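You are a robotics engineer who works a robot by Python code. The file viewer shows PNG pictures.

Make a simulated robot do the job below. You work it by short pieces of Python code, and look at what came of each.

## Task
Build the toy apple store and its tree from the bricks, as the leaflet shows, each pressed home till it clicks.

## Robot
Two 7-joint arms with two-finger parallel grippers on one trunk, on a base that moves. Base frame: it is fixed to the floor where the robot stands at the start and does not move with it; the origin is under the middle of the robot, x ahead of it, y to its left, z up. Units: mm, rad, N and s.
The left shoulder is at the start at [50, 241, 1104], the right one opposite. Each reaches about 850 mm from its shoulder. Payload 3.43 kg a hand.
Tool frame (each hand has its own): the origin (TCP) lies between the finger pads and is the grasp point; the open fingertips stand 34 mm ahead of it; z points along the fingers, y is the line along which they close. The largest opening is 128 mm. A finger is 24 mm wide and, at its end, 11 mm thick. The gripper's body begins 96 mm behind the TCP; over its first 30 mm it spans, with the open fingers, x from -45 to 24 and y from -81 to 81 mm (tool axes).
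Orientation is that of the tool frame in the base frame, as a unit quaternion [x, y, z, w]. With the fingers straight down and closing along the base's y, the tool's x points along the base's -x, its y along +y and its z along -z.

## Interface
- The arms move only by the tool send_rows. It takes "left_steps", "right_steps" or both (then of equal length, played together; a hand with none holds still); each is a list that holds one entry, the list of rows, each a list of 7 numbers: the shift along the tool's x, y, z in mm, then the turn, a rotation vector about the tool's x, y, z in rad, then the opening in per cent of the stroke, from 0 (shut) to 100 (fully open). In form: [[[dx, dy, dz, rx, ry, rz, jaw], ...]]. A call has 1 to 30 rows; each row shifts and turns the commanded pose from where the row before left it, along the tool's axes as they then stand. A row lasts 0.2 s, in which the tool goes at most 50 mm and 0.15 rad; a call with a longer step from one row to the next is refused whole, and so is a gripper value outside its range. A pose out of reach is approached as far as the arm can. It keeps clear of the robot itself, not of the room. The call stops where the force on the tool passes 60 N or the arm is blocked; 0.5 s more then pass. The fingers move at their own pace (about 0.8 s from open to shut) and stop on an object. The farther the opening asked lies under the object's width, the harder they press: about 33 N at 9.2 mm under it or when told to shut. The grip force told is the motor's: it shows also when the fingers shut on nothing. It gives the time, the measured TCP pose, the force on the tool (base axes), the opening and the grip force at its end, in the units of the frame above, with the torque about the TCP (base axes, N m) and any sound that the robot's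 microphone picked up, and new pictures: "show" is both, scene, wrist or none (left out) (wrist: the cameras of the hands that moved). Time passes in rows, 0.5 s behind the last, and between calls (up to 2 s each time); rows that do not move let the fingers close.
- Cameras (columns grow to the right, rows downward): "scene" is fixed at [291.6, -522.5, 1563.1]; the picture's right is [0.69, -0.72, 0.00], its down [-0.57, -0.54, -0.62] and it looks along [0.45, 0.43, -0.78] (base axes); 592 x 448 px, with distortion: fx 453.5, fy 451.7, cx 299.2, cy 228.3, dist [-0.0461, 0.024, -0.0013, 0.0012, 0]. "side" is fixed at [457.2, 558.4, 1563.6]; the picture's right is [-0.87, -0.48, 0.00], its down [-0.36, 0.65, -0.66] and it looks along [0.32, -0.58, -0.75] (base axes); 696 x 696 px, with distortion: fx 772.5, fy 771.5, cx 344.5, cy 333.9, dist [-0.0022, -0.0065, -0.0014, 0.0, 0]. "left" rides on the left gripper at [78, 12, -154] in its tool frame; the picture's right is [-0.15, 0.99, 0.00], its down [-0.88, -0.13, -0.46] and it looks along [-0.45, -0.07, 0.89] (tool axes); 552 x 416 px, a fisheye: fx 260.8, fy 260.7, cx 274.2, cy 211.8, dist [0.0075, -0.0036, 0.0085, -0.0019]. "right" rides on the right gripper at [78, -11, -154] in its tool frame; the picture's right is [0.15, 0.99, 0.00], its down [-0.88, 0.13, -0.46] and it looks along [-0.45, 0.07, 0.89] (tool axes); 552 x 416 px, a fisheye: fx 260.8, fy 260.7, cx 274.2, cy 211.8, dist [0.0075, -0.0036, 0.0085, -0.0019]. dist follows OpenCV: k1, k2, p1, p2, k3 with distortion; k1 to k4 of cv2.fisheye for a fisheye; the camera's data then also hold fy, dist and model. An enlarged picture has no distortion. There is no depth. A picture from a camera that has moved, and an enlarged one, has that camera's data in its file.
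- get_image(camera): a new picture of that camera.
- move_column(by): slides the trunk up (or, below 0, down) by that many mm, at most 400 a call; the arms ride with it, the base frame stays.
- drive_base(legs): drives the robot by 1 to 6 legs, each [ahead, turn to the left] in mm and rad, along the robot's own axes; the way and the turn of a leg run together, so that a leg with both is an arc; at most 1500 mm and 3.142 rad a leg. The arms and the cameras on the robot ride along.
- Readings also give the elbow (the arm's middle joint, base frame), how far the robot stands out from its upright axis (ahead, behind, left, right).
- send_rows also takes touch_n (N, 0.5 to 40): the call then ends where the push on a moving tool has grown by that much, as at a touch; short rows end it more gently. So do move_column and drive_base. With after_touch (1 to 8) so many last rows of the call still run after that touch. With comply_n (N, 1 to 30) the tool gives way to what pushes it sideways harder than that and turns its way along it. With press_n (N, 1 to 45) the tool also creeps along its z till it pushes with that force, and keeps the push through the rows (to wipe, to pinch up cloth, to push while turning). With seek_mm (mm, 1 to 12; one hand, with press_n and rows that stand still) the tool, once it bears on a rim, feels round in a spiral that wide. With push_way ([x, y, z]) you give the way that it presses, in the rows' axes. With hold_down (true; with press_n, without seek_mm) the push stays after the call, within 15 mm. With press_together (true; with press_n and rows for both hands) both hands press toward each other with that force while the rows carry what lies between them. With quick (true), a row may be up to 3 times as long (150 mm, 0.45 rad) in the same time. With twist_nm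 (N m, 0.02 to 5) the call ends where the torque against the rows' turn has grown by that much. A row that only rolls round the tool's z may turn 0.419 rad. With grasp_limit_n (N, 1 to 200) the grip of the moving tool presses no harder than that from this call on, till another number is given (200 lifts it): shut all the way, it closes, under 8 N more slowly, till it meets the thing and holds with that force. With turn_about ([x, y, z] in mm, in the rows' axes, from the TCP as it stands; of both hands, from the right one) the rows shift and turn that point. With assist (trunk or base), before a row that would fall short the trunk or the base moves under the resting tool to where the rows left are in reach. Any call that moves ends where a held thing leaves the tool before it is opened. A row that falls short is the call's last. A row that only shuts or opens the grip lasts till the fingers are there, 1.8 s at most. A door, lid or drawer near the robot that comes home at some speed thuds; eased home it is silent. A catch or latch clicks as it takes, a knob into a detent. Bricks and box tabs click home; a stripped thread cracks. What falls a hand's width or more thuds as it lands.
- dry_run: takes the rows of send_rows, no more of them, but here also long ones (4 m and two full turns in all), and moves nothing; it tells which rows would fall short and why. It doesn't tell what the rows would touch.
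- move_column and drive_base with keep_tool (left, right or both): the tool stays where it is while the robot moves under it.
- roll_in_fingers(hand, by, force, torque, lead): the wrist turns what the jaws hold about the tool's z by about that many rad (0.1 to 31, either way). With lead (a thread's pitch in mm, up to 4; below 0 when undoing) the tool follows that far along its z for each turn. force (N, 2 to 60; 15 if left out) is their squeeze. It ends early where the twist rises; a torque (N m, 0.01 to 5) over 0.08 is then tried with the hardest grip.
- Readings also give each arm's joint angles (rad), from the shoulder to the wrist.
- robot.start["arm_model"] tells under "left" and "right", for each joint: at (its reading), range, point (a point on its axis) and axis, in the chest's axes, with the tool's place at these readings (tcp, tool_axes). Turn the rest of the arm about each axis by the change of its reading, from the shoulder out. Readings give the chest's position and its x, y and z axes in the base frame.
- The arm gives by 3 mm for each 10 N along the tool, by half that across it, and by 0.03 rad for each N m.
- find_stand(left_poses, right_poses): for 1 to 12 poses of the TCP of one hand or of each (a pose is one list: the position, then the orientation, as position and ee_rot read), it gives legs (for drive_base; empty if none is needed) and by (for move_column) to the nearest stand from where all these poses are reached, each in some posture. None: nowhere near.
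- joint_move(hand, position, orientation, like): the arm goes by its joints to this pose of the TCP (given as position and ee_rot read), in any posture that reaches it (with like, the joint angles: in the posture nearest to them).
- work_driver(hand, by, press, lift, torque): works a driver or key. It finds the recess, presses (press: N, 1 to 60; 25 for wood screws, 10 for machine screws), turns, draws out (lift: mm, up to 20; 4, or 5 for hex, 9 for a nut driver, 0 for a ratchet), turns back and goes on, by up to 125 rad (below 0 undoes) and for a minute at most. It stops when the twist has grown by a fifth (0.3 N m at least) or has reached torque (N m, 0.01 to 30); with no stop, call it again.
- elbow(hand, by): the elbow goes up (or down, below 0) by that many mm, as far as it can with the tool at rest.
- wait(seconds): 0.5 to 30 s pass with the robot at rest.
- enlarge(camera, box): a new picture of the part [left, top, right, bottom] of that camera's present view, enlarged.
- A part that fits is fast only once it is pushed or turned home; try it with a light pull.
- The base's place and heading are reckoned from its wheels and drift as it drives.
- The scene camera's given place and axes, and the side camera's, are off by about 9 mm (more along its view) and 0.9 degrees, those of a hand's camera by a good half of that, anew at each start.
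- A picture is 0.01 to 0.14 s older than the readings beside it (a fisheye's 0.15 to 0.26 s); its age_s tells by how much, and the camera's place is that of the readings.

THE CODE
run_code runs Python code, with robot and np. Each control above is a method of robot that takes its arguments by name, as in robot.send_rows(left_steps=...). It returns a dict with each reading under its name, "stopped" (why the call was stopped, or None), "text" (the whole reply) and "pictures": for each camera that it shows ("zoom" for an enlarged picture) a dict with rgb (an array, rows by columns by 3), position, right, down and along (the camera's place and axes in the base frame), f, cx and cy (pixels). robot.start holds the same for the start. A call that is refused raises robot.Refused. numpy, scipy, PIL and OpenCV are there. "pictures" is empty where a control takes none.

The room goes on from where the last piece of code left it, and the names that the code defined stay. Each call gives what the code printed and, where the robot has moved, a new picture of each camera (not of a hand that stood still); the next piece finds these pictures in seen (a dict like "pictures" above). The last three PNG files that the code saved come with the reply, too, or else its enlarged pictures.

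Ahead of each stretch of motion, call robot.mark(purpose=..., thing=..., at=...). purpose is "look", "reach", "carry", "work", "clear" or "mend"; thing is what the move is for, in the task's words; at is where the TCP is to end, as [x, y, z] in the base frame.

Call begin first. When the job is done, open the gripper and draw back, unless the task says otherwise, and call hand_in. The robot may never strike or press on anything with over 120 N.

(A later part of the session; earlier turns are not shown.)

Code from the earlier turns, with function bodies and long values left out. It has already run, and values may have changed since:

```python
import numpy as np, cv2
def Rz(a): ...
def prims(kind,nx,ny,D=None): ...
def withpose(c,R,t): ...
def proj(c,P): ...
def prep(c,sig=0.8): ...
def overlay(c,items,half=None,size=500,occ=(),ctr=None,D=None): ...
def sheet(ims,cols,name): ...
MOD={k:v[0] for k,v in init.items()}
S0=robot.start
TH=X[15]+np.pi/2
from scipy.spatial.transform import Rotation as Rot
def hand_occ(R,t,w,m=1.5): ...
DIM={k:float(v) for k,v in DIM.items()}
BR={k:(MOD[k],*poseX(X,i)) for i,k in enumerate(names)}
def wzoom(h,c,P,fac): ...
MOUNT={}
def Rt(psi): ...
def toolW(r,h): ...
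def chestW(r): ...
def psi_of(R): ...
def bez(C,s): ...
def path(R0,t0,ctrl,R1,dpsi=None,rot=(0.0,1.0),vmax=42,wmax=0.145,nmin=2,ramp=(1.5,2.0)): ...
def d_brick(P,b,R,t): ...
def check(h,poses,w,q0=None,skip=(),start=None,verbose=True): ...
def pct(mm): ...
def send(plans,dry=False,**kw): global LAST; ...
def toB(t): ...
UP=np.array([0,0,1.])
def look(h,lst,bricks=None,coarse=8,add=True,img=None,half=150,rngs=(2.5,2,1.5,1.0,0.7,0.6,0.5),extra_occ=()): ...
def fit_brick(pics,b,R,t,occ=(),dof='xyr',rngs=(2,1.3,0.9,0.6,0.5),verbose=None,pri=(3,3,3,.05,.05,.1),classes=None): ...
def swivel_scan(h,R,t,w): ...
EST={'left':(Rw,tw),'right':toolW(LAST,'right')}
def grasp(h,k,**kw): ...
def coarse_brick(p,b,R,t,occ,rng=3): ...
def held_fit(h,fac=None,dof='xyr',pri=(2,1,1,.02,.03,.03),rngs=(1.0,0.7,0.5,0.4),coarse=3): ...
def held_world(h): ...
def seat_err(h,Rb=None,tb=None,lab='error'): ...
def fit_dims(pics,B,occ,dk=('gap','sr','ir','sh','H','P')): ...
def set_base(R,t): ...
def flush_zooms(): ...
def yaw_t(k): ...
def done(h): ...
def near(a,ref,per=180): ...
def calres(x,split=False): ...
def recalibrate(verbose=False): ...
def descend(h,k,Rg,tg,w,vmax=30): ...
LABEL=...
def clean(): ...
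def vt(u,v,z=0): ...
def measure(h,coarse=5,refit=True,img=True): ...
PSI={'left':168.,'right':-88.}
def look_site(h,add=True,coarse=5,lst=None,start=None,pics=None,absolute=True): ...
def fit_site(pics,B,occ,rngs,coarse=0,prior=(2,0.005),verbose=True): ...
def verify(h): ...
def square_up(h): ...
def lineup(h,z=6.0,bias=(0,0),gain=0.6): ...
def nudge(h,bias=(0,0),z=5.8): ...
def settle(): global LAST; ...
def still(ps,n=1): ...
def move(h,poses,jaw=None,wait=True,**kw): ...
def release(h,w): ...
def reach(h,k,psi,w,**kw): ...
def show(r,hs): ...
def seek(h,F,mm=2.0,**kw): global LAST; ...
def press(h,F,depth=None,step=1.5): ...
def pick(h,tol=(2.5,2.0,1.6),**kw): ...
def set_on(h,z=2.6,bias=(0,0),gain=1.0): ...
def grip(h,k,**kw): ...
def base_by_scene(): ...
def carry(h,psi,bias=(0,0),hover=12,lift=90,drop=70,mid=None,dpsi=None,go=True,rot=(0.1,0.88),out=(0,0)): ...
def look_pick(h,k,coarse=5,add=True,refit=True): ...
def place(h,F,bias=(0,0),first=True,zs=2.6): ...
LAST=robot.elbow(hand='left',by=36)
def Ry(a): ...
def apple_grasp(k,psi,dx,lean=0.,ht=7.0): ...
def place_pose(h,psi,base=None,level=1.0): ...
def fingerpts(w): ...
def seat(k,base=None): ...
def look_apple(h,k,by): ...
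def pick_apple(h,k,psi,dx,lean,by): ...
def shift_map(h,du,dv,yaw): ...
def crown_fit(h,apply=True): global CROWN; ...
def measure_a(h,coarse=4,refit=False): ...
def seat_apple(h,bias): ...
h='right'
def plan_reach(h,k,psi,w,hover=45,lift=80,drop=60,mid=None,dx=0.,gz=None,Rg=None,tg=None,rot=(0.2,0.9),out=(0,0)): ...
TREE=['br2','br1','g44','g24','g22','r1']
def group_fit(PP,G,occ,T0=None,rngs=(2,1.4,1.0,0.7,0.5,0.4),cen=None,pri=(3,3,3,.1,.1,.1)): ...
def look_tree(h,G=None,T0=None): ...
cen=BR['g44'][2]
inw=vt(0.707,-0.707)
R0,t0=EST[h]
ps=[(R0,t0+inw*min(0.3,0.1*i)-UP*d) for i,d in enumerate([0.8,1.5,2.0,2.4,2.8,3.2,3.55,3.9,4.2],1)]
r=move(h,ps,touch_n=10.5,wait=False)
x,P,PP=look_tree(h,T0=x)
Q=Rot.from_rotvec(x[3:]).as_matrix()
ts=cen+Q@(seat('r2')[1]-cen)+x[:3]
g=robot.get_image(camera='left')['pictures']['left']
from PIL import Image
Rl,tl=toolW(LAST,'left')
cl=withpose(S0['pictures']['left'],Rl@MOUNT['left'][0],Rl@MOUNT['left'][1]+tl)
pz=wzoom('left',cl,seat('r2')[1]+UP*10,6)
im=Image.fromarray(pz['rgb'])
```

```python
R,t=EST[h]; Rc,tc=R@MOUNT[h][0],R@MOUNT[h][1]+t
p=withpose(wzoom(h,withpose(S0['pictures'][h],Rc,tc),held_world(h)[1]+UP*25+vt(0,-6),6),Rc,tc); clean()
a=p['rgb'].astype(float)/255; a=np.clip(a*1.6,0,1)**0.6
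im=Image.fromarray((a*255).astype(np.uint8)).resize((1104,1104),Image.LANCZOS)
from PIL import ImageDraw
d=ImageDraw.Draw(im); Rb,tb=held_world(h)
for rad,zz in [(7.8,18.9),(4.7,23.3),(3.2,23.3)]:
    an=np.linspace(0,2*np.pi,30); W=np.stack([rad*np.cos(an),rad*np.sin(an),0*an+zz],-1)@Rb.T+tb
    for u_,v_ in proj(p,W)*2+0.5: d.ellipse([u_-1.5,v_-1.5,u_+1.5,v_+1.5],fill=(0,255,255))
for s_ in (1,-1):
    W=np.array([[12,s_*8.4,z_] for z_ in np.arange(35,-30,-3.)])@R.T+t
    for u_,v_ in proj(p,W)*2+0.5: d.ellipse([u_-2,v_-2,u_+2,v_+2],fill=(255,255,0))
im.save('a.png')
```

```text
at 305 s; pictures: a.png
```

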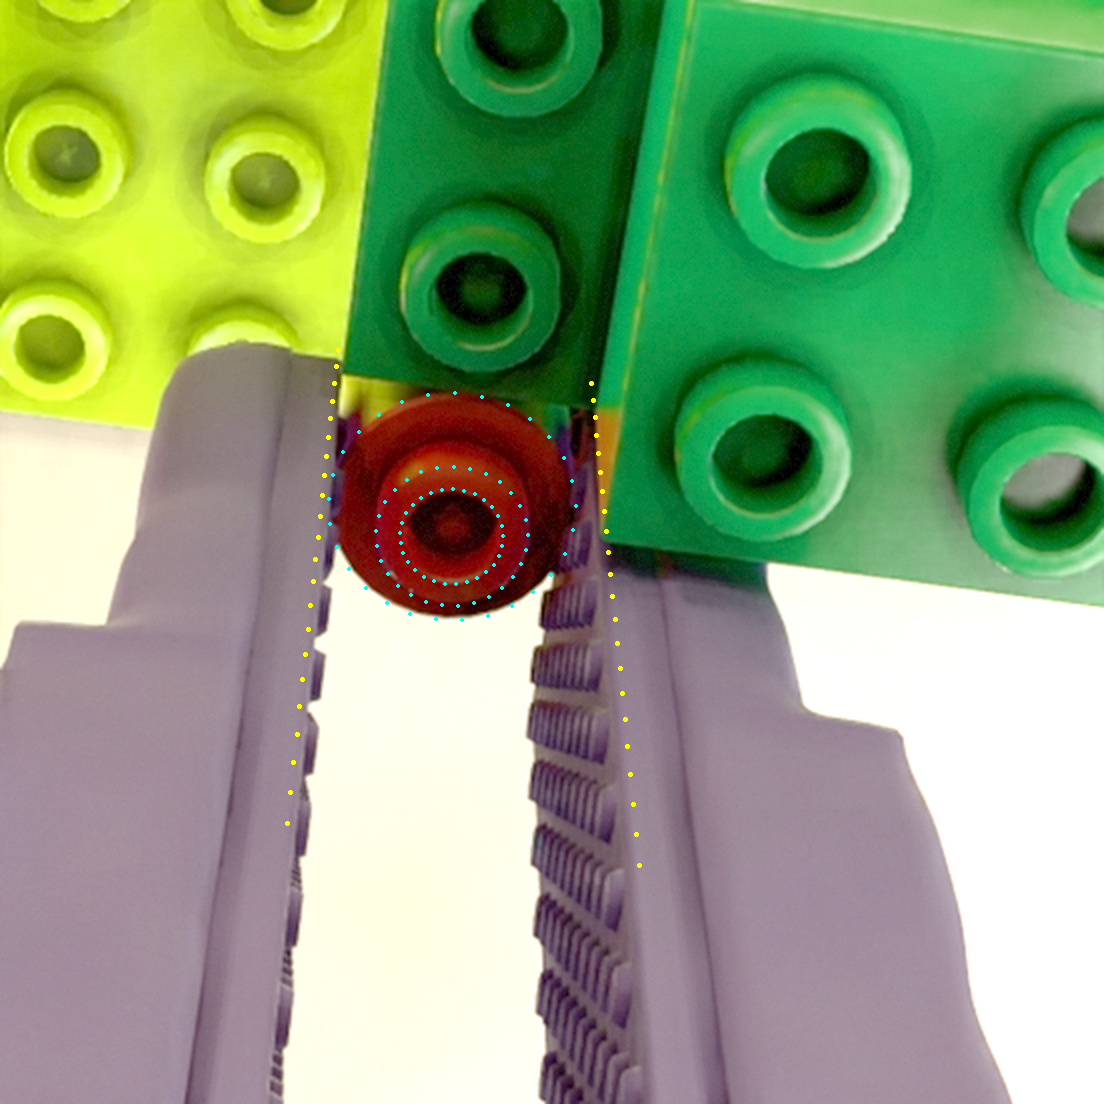

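```python
R0,t0=EST[h]
ps=[(R0,t0+inw*min(0.15,0.05*i)-UP*0.45*i) for i in range(1,5)]
robot.mark(purpose='work',thing=LABEL['r2'],at=toB(t0-UP*0.9))
r=move(h,ps,wait=False); print('HEARD',r.get('heard'),r['stopped'])
x,P,PP=look_tree(h,T0=x)
Q=Rot.from_rotvec(x[3:]).as_matrix(); ts=cen+Q@(seat('r2')[1]-cen)+x[:3]
print('apple rel. tilted seat',(Rz(TH).T@(held_world(h)[1]-ts)).round(2))
```

```text
right T [592.2 141.4 814.8] psi 179.3 F [-3.7, 0.3, 16.4] M [-0.16, -0.05, -0.01] w 14.2 32.7 q [ 1.6   0.37 -1.81  2.34 -1.72  1.39  1.97] t 305.8  pop
HEARD pop None
site: n 3394 med 0.26 px inl 0.85
right at [593.82 141.35 814.74] vision - reading [ 1.64 -0.08 -0.02] [0.0029 0.0036 0.0051]
group shift [-0.42  0.57  0.45] rot [-0.0263 -0.0263 -0.0015] n 545 med 0.079
apple rel. tilted seat [0.14 0.16 0.81]
at 306 s; pictures: scene, side, a.png
```

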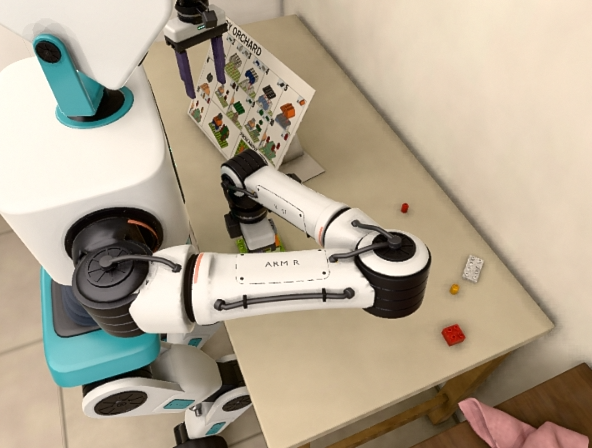

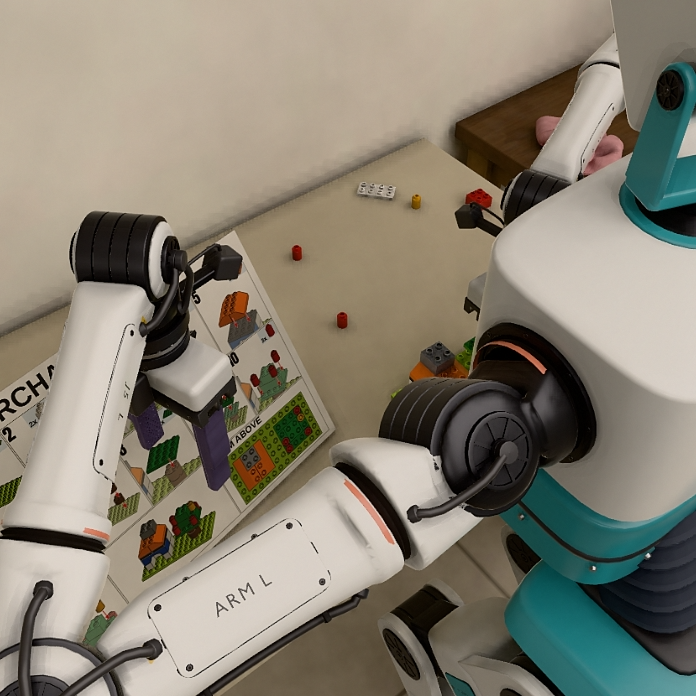

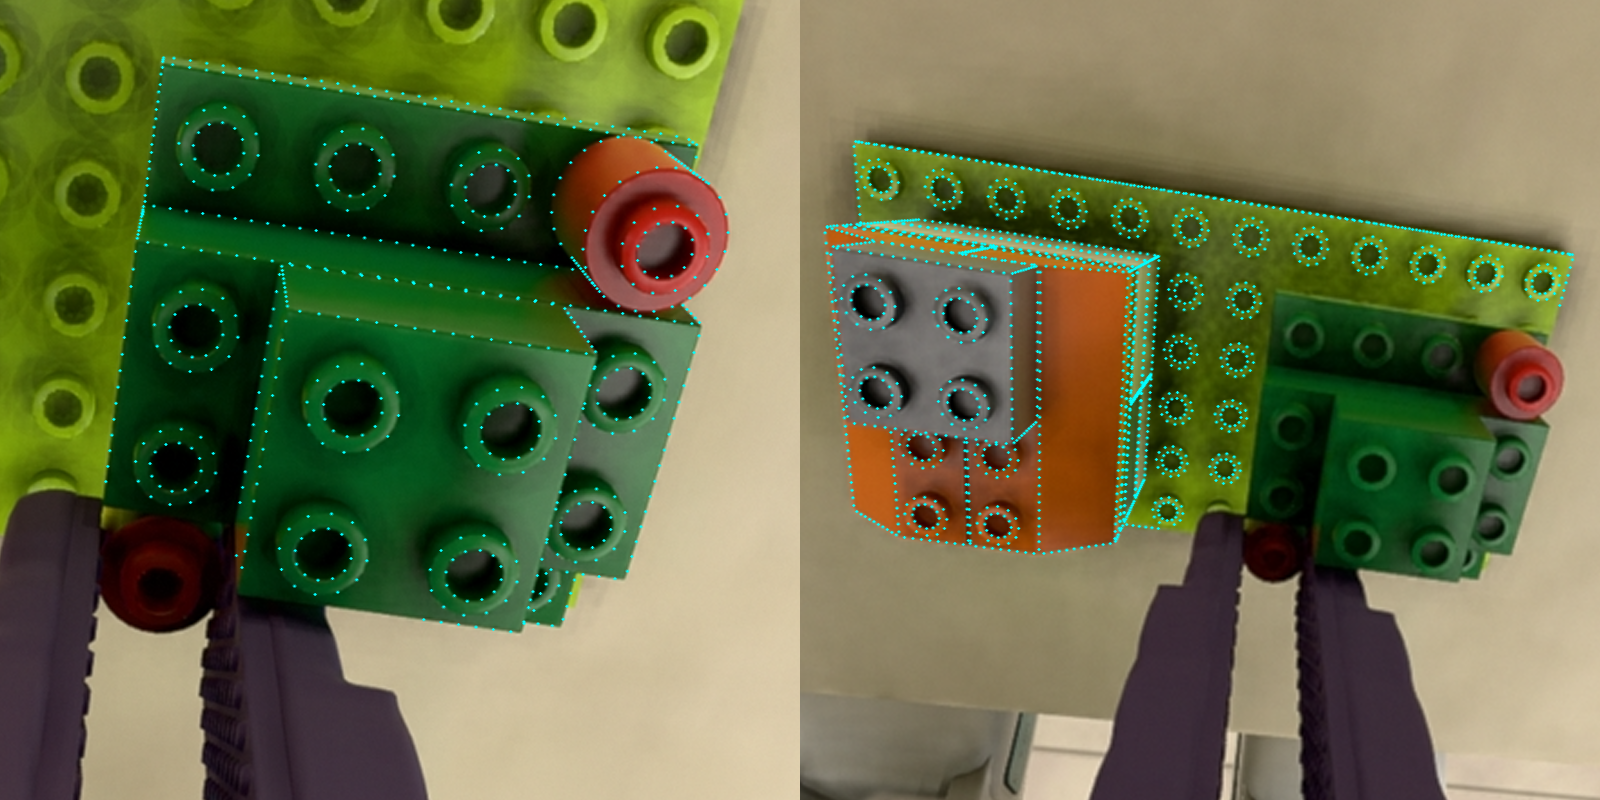

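```python
R0,t0=toolW(LAST,h)
print(DIM)
# the commanded pose lies about 5 mm under the real one: give that back, so the hand barely presses
robot.mark(purpose='mend',thing=LABEL['r2'],at=toB(EST[h][1]))
R0,t0=EST[h]; back=-inw*0.45
r=move(h,[(R0,t0+UP*2.7+back*0.5),(R0,t0+UP*5.2+back)]); print(LAST[h+'_mean force'],LAST[h+'_wrist_torque'],r.get('heard'))
x,P,PP=look_tree(h,T0=x)
Q=Rot.from_rotvec(x[3:]).as_matrix(); ts=cen+Q@(seat('r2')[1]-cen)+x[:3]
print('apple rel. tilted seat',(Rz(TH).T@(held_world(h)[1]-ts)).round(2))
R,t=EST[h]; Rc,tc=R@MOUNT[h][0],R@MOUNT[h][1]+t
p=withpose(wzoom(h,withpose(S0['pictures'][h],Rc,tc),held_world(h)[1]+UP*20,6),Rc,tc); clean(); prep(p)
oc=hand_occ(R,t,LAST[h+'_grip_width']+2.5,0.1)+[(prims(*v[0]),*v[1:]) for v in P.values()]
q=dict(p); q['rgb']=(np.clip(p['rgb']/255*1.6,0,1)**0.6*255).astype(np.uint8)
Rb,tb=held_world(h)
R6,t6=fit_brick([p],MOD['r2'],Rb,tb,oc,dof='xyzab',verbose='apple',pri=(2,2,2,.05,.05,.05),rngs=(0.8,0.6,0.4))
sheet([overlay(q,[(MOD['r2'],Rb,tb)],half=20,size=800,occ=oc),overlay(q,[(MOD['r2'],R6,t6)],half=20,size=800,occ=oc)],2,'b.png')
```

```text
{'gap': 0.24, 'sr': 4.62, 'ir': 2.95, 'sh': 4.246065257425664, 'H': 18.64171650745842, 'P': 5.896296881478418, 'lo': 6.6615218586079905, 'y0': -0.11978521443066002}
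right T [592.2 141.4 814.9] psi 179.3 F [-1.0, -0.3, 2.1] M [-0.08, -0.08, 0.01] w 14.2 33.1 q [ 1.6   0.37 -1.81  2.34 -1.71  1.39  1.97] t 306.4  
[-0.4, -0.46, 2.47] [-0.06, -0.05, 0.05] None
site: n 3397 med 0.25 px inl 0.85
right at [593.78 141.52 814.56] vision - reading [ 1.6   0.08 -0.3 ] [0.0034 0.0026 0.0047]
group shift [-0.44  0.56  0.86] rot [-0.0351 -0.0336 -0.004 ] n 544 med 0.084
apple rel. tilted seat [0.05 0.24 0.61]
apple n 57 med 0.043 inl 0.95 shift(T) [ 0.21 -0.03  0.34] [-0.0067 -0.0336  0.    ]
at 307 s; pictures: scene, side, a.png, b.png
```

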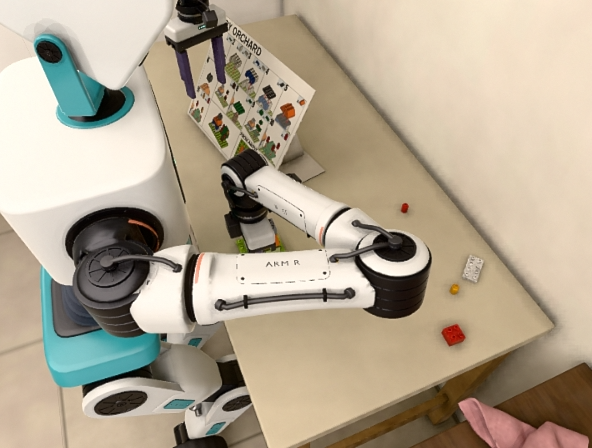

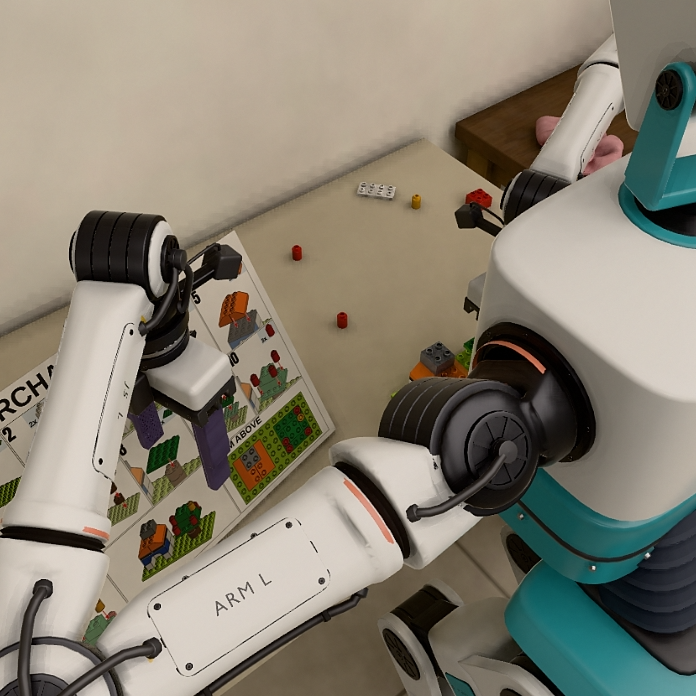

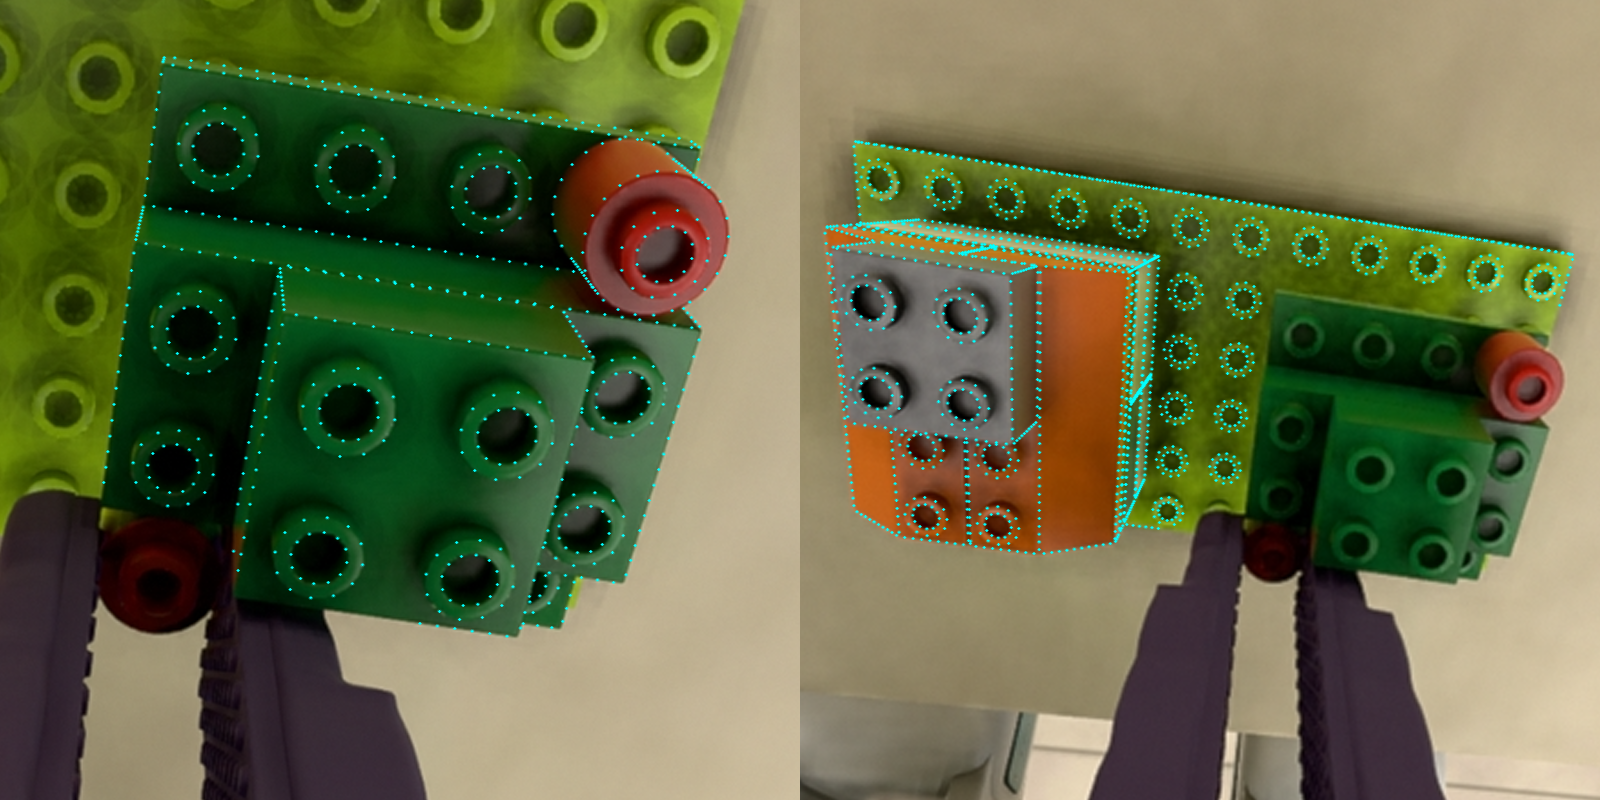

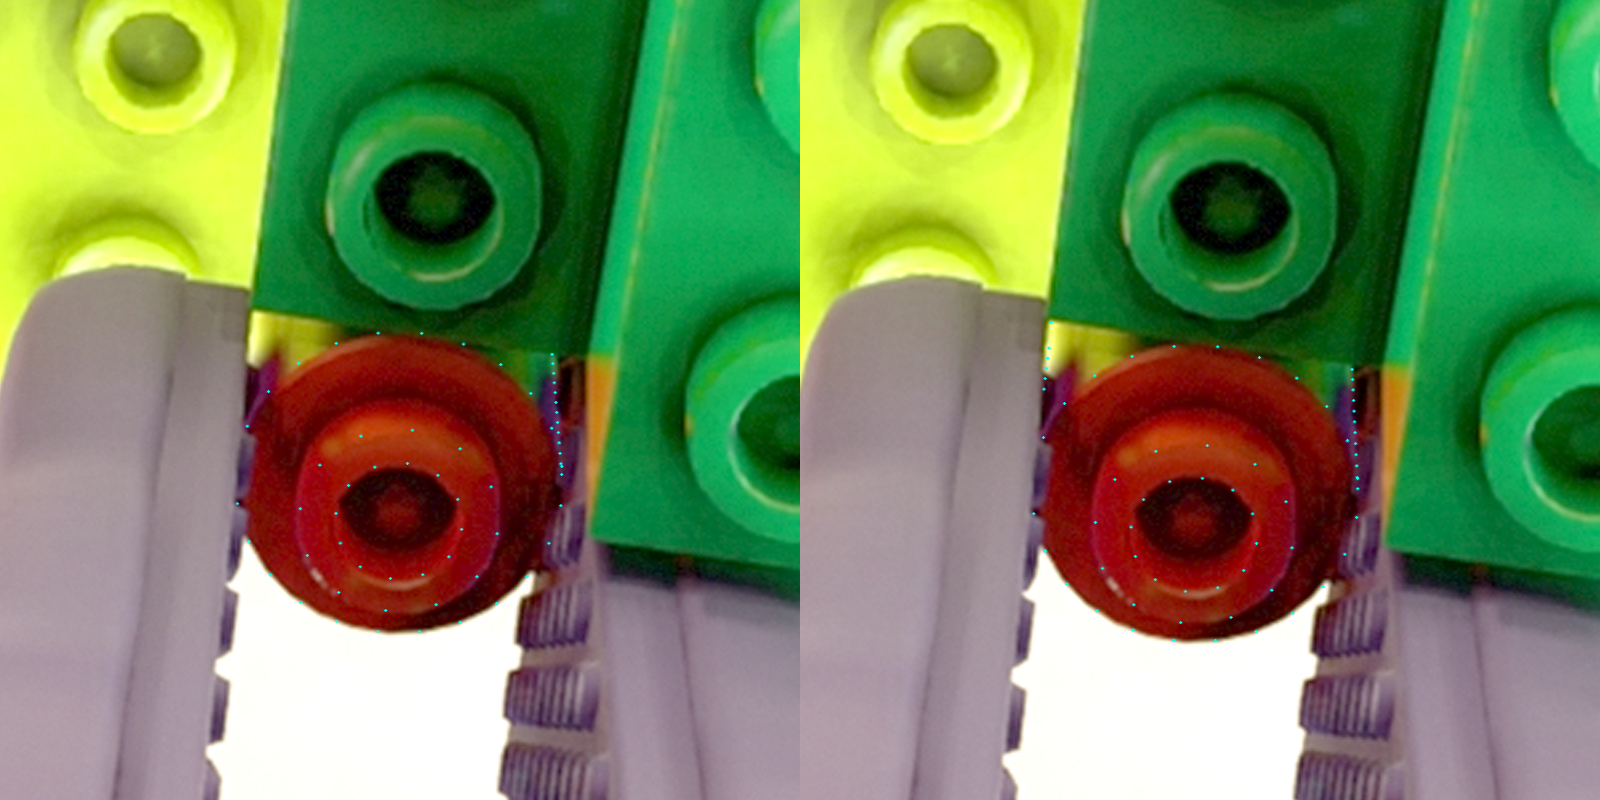

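```python
R0,t0=EST[h]; Rb,tb=held_world(h)
zc=Q@seat('r2')[0][:,2]; rv=np.cross(Rb[:,2],zc); print('turn',(Rz(TH).T@rv).round(4))
ps=[]
for i in range(1,7):
    Qi=Rot.from_rotvec(rv*i/6).as_matrix(); ps.append((Qi@R0,tb+Qi@(t0-tb)-UP*min(1.0,0.3*i)))
robot.mark(purpose='mend',thing=LABEL['r2'],at=toB(ps[-1][1]))
r=move(h,ps,wait=False); print('HEARD',r.get('heard'),r['stopped'])
x,P,PP=look_tree(h,T0=x)
Q=Rot.from_rotvec(x[3:]).as_matrix(); ts=cen+Q@(seat('r2')[1]-cen)+x[:3]
print('apple rel. tilted seat',(Rz(TH).T@(held_world(h)[1]-ts)).round(2),'tilt left',(Rz(TH).T@np.cross(held_world(h)[0][:,2],Q@seat('r2')[0][:,2])).round(4))
```

```text
turn [-0.0334 -0.0338  0.0001]
right T [591.4 143.3 814.6] psi 179.1 F [-1.6, -0.7, 5.5] M [-0.04, 0.04, 0.0] w 14.2 33.2 q [ 1.6   0.33 -1.82  2.33 -1.73  1.42  2.02] t 308.3  click
HEARD click None
site: n 3384 med 0.24 px inl 0.85
right at [592.84 142.39 814.1 ] vision - reading [ 1.45 -0.89 -0.46] [0.0108 0.0046 0.0062]
group shift [-0.43  0.62  0.85] rot [-0.036  -0.0354 -0.0041] n 556 med 0.086
apple rel. tilted seat [0.12 0.19 0.41] tilt left [-0.0145 -0.0117 -0.0001]
at 308 s; pictures: scene, side, a.png
```

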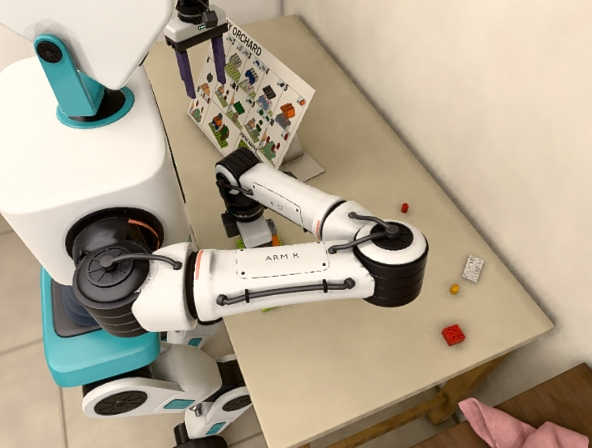

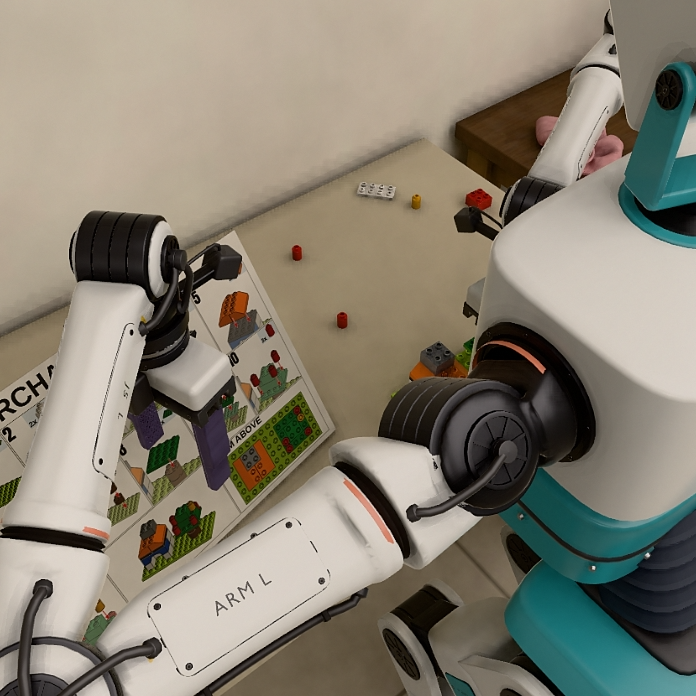

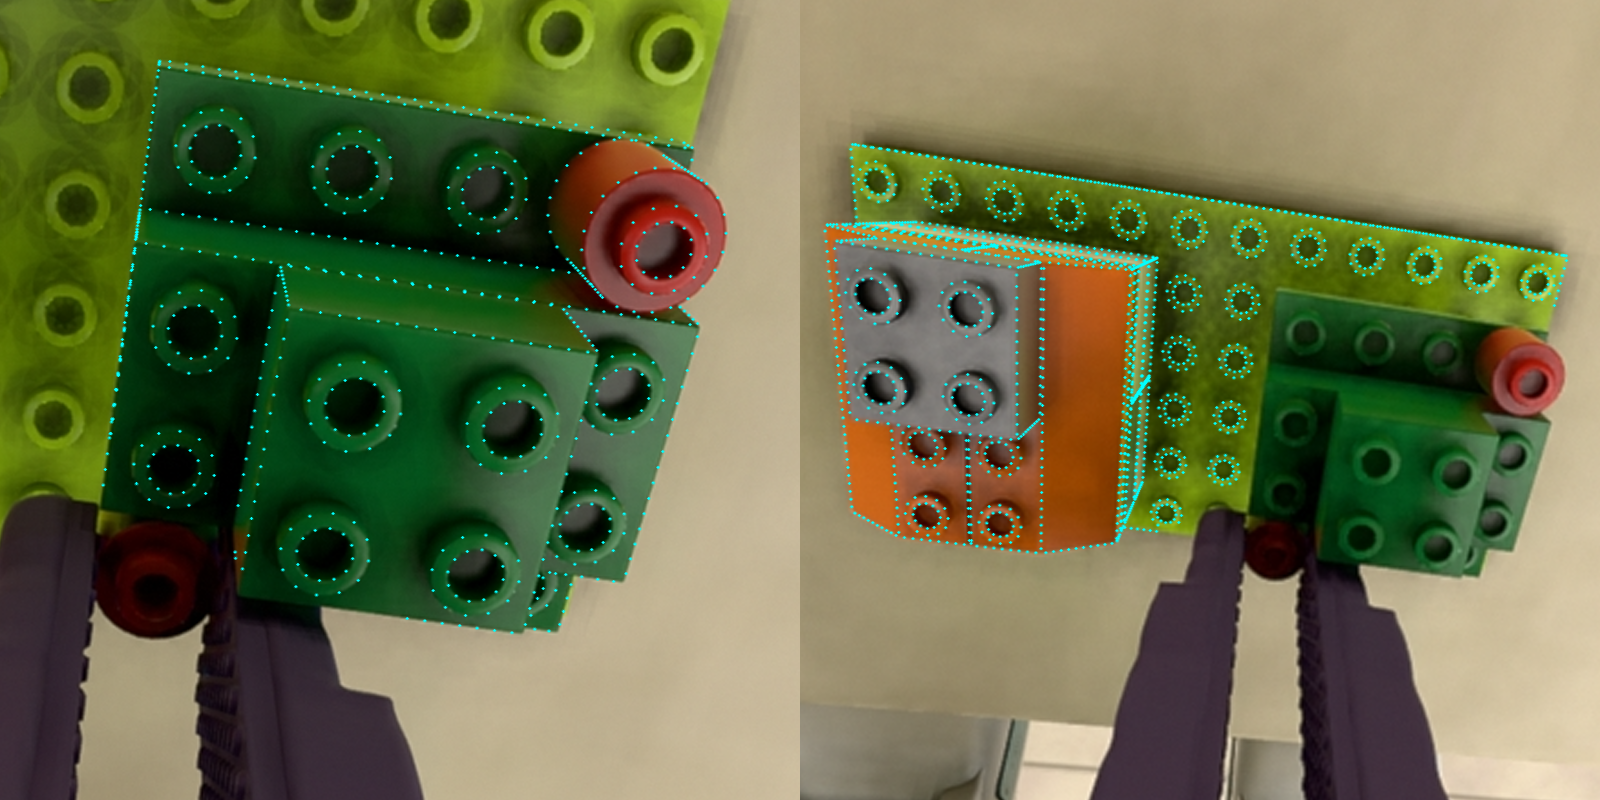

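```python
R0,t0=EST[h]
robot.mark(purpose='clear',thing=LABEL['r2'],at=toB(t0))
t1=t0+UP*1.3
r=move(h,[(R0,t1),(R0,t1)],[0.,pct(23)],wait=False); assert r[h+'_grip_width']>20.5; done(h)
EST[h]=(R0,t0)   # the lift only took the spring out of the arm
TREE.append('r2')
top=BR['g22'][2]+UP*(18.64+4.25); print('g22 stud tops',(Rz(TH).T@top).round(1))
Rp=Rot.from_rotvec(vt(0.003,0.003)).as_matrix()@Rt(-180.5); te=top+vt(0,0,7)-Rp@[0,0,35.1]
ax=-R0[:,2]
ps=path(R0,t0,[t0+ax*35+vt(-2,0),t0+ax*62+vt(-2,0),t0+ax*68,te+UP*14,te],Rp,rot=(0.3,0.9),vmax=25,ramp=(2.5,2))
jw=[23 if p[1][2]-35.1<802 else 0 for p in ps]
c=check(h,ps,jw,start=EST[h]); print([(Rz(TH).T@p[1]).round(0).tolist() for p in ps],jw)
print(send({h:(ps,[pct(j) for j in jw],EST[h])},dry=True))
```

```text
right T [591.4 143.3 814.6] psi 179.1 F [-1.1, 0.2, 0.0] M [-0.01, 0.01, 0.01] w 23.4 0.1 q [ 1.6   0.32 -1.82  2.34 -1.73  1.42  2.02] t 309.2  
g22 stud tops [624.8 116.2 814.1]
right rows 7 ik err 0.0 leaflet: hand 207 arm 267 fingers (2.3, 'r2', 0) held (999, '') end q [ 1.67  0.52 -1.71  2.32 -1.57  1.44  1.78] elbow z 1128
[[592.0, 142.0, 818.0], [592.0, 143.0, 831.0], [591.0, 143.0, 851.0], [597.0, 138.0, 870.0], [613.0, 126.0, 870.0], [623.0, 117.0, 861.0], [625.0, 116.0, 856.0]] [23, 23, 0, 0, 0, 0, 0]
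dry: every row is in reach
True
at 309 s; pictures: scene, right, side
```

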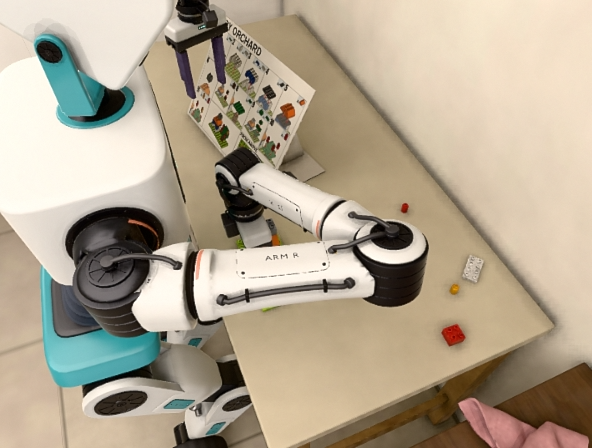

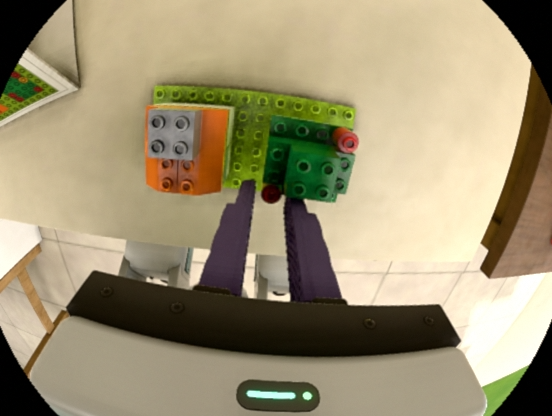

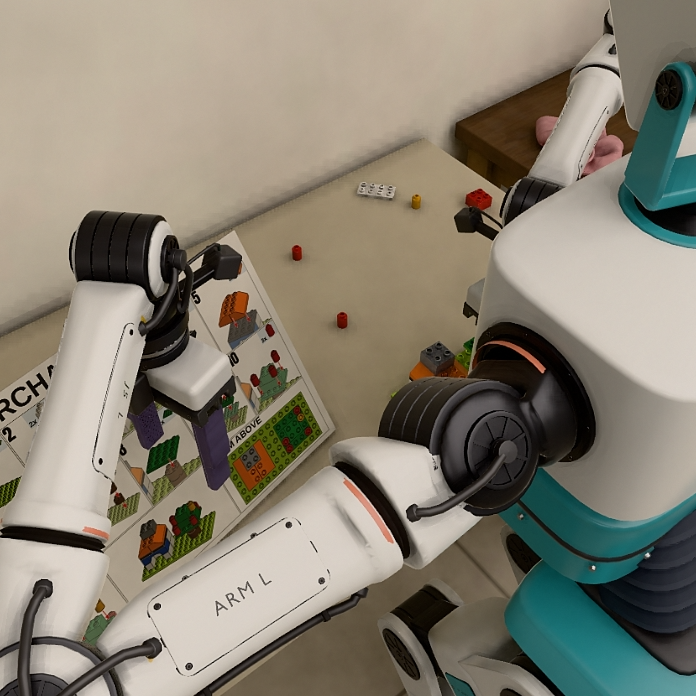

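```python
jw=[23,23,23,23,0,0,0]
robot.mark(purpose='mend',thing='tree trunk joints',at=toB(te))
r=move(h,ps,[pct(j) for j in jw]); PSI[h]=-180
x,P,PP=look_tree(h,T0=x)
Q=Rot.from_rotvec(x[3:]).as_matrix(); R,t=EST[h]
print('fingertips rel. top',(Rz(TH).T@(t+R@[0,0,35.1]-(cen+Q@(top-cen)+x[:3]))).round(2),'tool z',(Rz(TH).T@R[:,2]).round(4))
```

```text
right T [624.1 115.  857.2] psi 179.1 F [-0.1, 1.0, 0.4] M [-0.03, -0.02, 0.0] w 0.0 23.2 q [ 1.66  0.51 -1.7   2.32 -1.57  1.46  1.81] t 311.0  
site: n 3548 med 0.39 px inl 0.77
right at [623.97 115.86 856.95] vision - reading [ 0.24  0.83 -0.21] [0.003  0.0045 0.007 ]
group shift [-0.37  0.43  0.95] rot [-0.0432 -0.0393 -0.0026] n 436 med 0.091
fingertips rel. top [ 1.54 -3.02  6.85] tool z [ 0.0027 -0.0037 -1.    ]
at 311 s; pictures: scene, right, side, a.png
```

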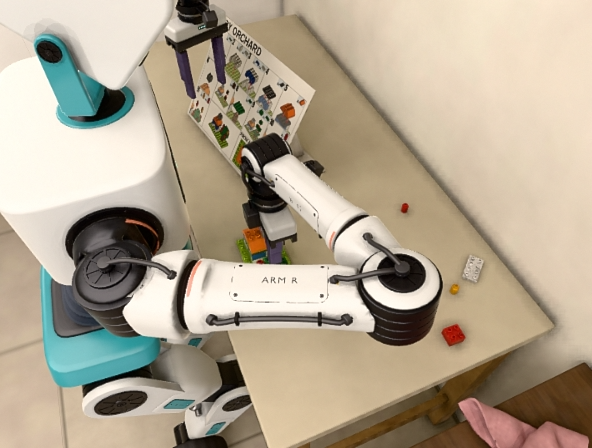

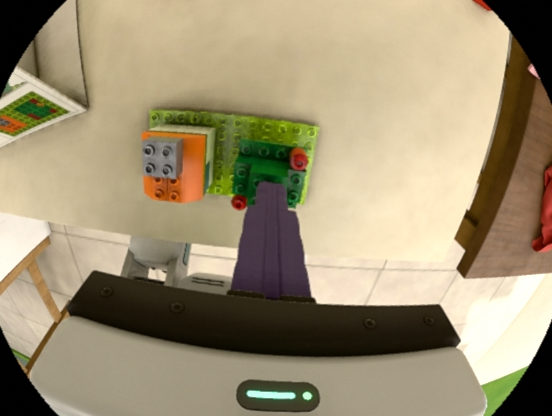

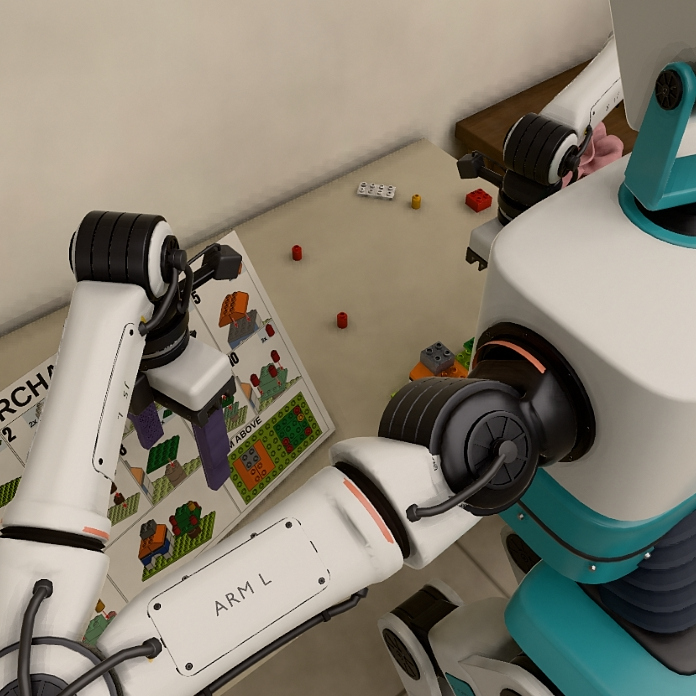

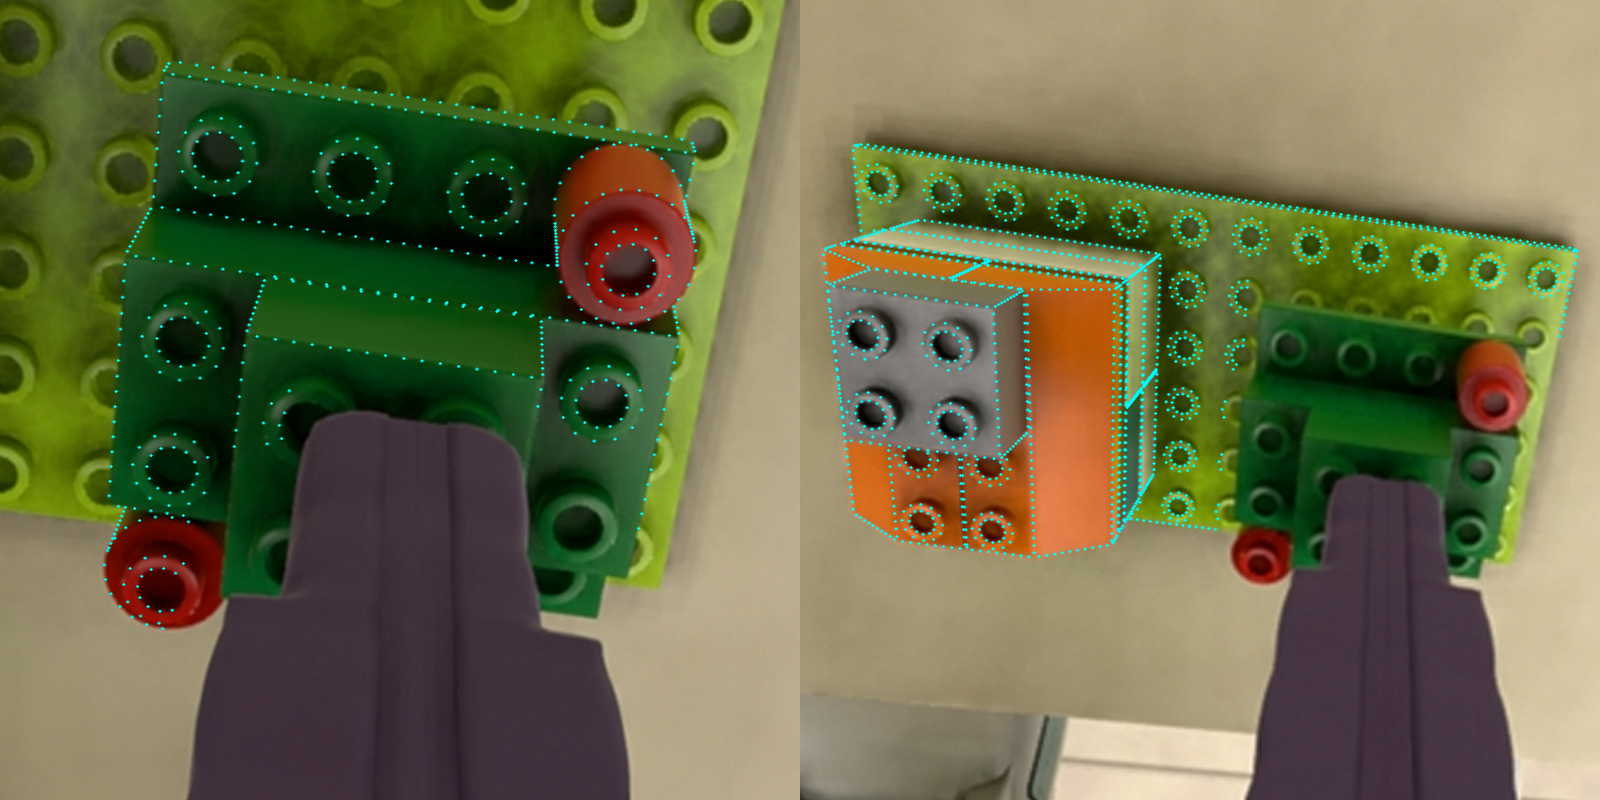

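```python
R0,t0=EST[h]; a0=vt(-1.2,2.7); a1=vt(2.2,-2.45)
ps=[]
for d in [2,4,5.5]+list(np.arange(6.4,15.6,0.9)):
    ps.append((R0,t0+a0*min(1,d/4)+a1*np.clip((d-7.3)/4.5,0,1)-UP*d))
robot.mark(purpose='mend',thing='tree trunk joints',at=toB(t0+a0+a1-UP*7.8))
r=move(h,ps,touch_n=27,wait=False); print('HEARD',r.get('heard'),r['stopped']); print([l for l in r['text'].split('\n') if 'heard' in l])
x,P,PP=look_tree(h,T0=np.zeros(6))
```

```text
right T [625.2 117.1 850.9] psi 179.2 F [-1.5, 0.5, 20.2] M [0.05, 0.15, 0.01] w 0.0 23.3 q [ 1.65  0.51 -1.72  2.32 -1.6   1.45  1.8 ] t 314.4  click, click
HEARD click, click None
['heard: click, click']
site: n 2478 med 0.64 px inl 0.55
right at [626.31 116.25 840.87] vision - reading [ 1.07 -0.84 -9.98] [0.0168 0.0293 0.0047]
group shift [ 2.42 -0.7  -0.53] rot [-0.0124 -0.0772  0.0043] n 259 med 0.122
at 314 s; pictures: scene, right, side, a.png
```

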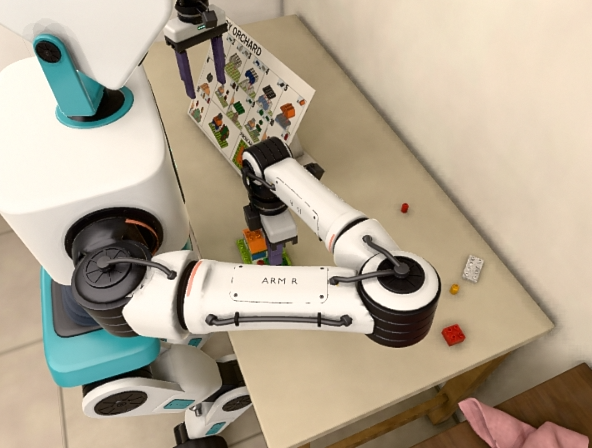

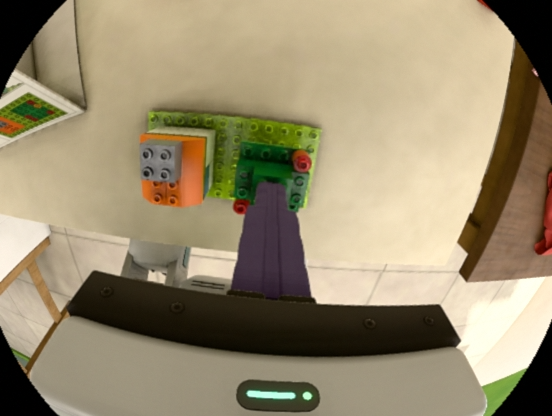

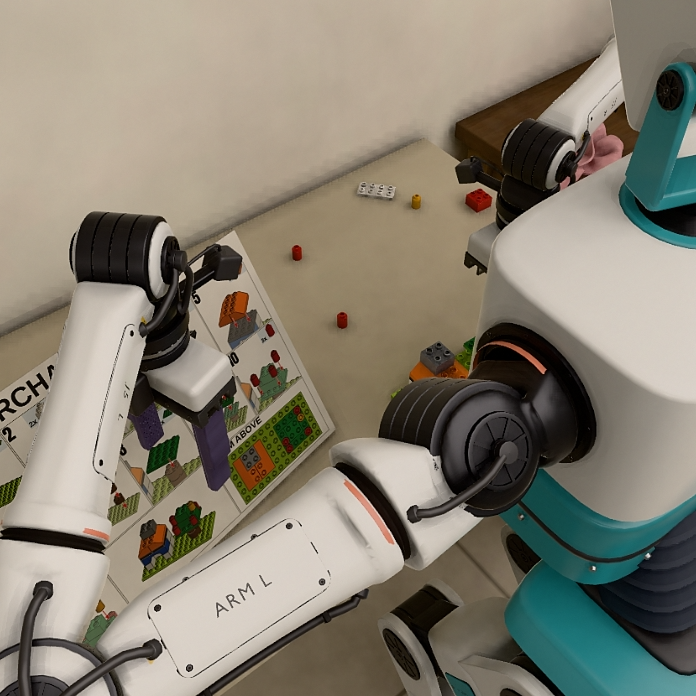

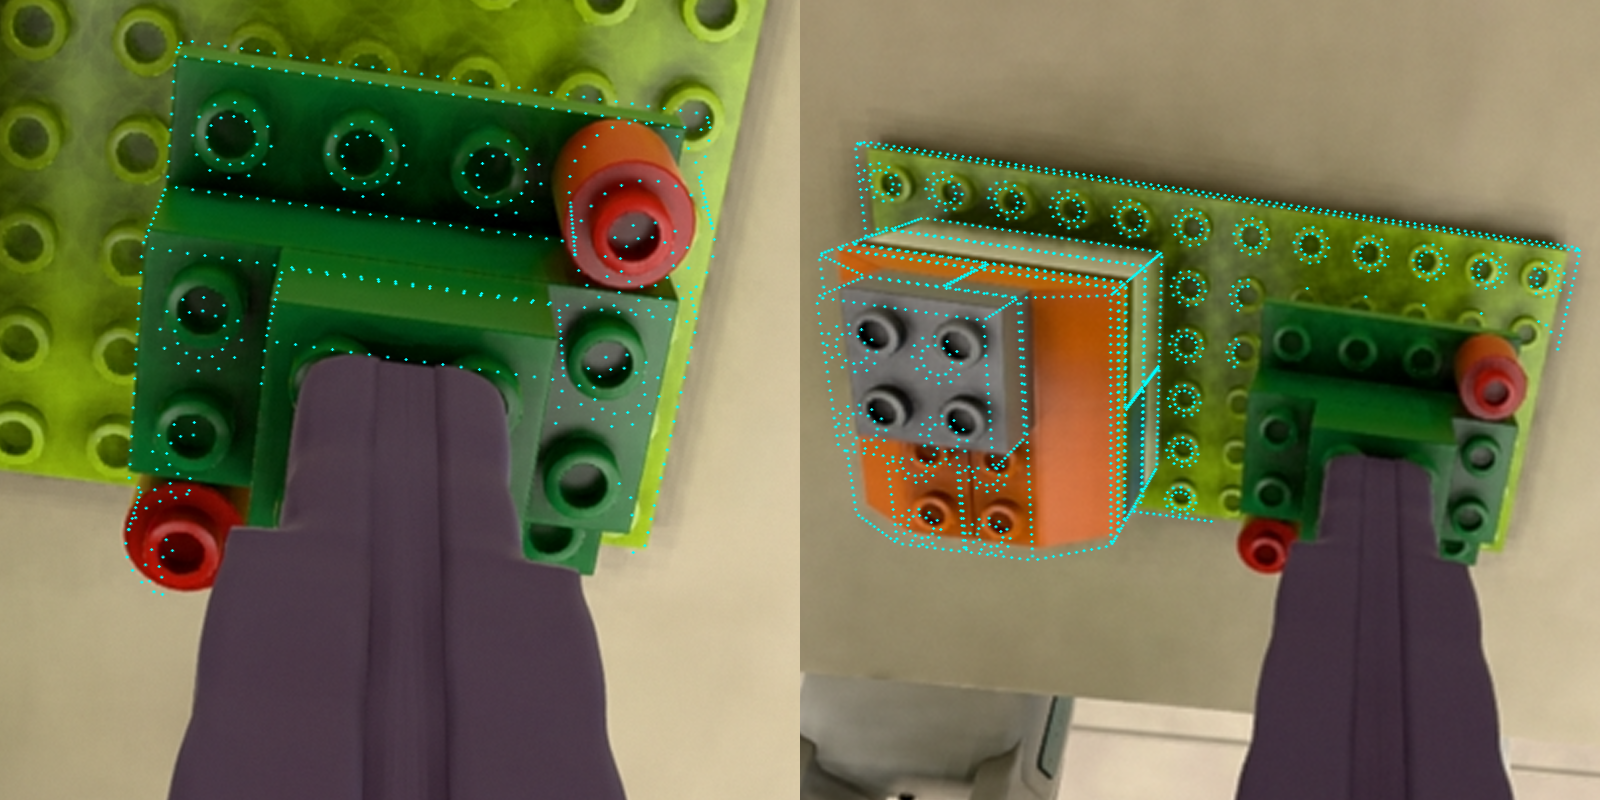

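```python
CMD=ps[-1]
EST[h]=toolW(LAST,h)
PP,occ=look_site(h,add=False,absolute=False,coarse=4)
x,P,PP=look_tree(h,T0=np.zeros(6))
print('commanded - actual',(Rz(TH).T@(CMD[1]-EST[h][1])).round(2))
```

```text
site: n 4681 med 0.36 px inl 0.78
right at [625.47 116.57 849.72] last step 0.01 vision - reading [ 0.23 -0.51 -1.13] [0.0051 0.0059 0.0067]
site: n 3445 med 0.37 px inl 0.77
right at [625.05 116.93 849.59] vision - reading [-0.19 -0.15 -1.26] [0.0025 0.0031 0.0064]
group shift [-0.05  0.05  0.14] rot [-0.008  -0.0071  0.0009] n 414 med 0.090
commanded - actual [-0.08 -0.82 -8.05]
at 314 s; pictures: a.png
```

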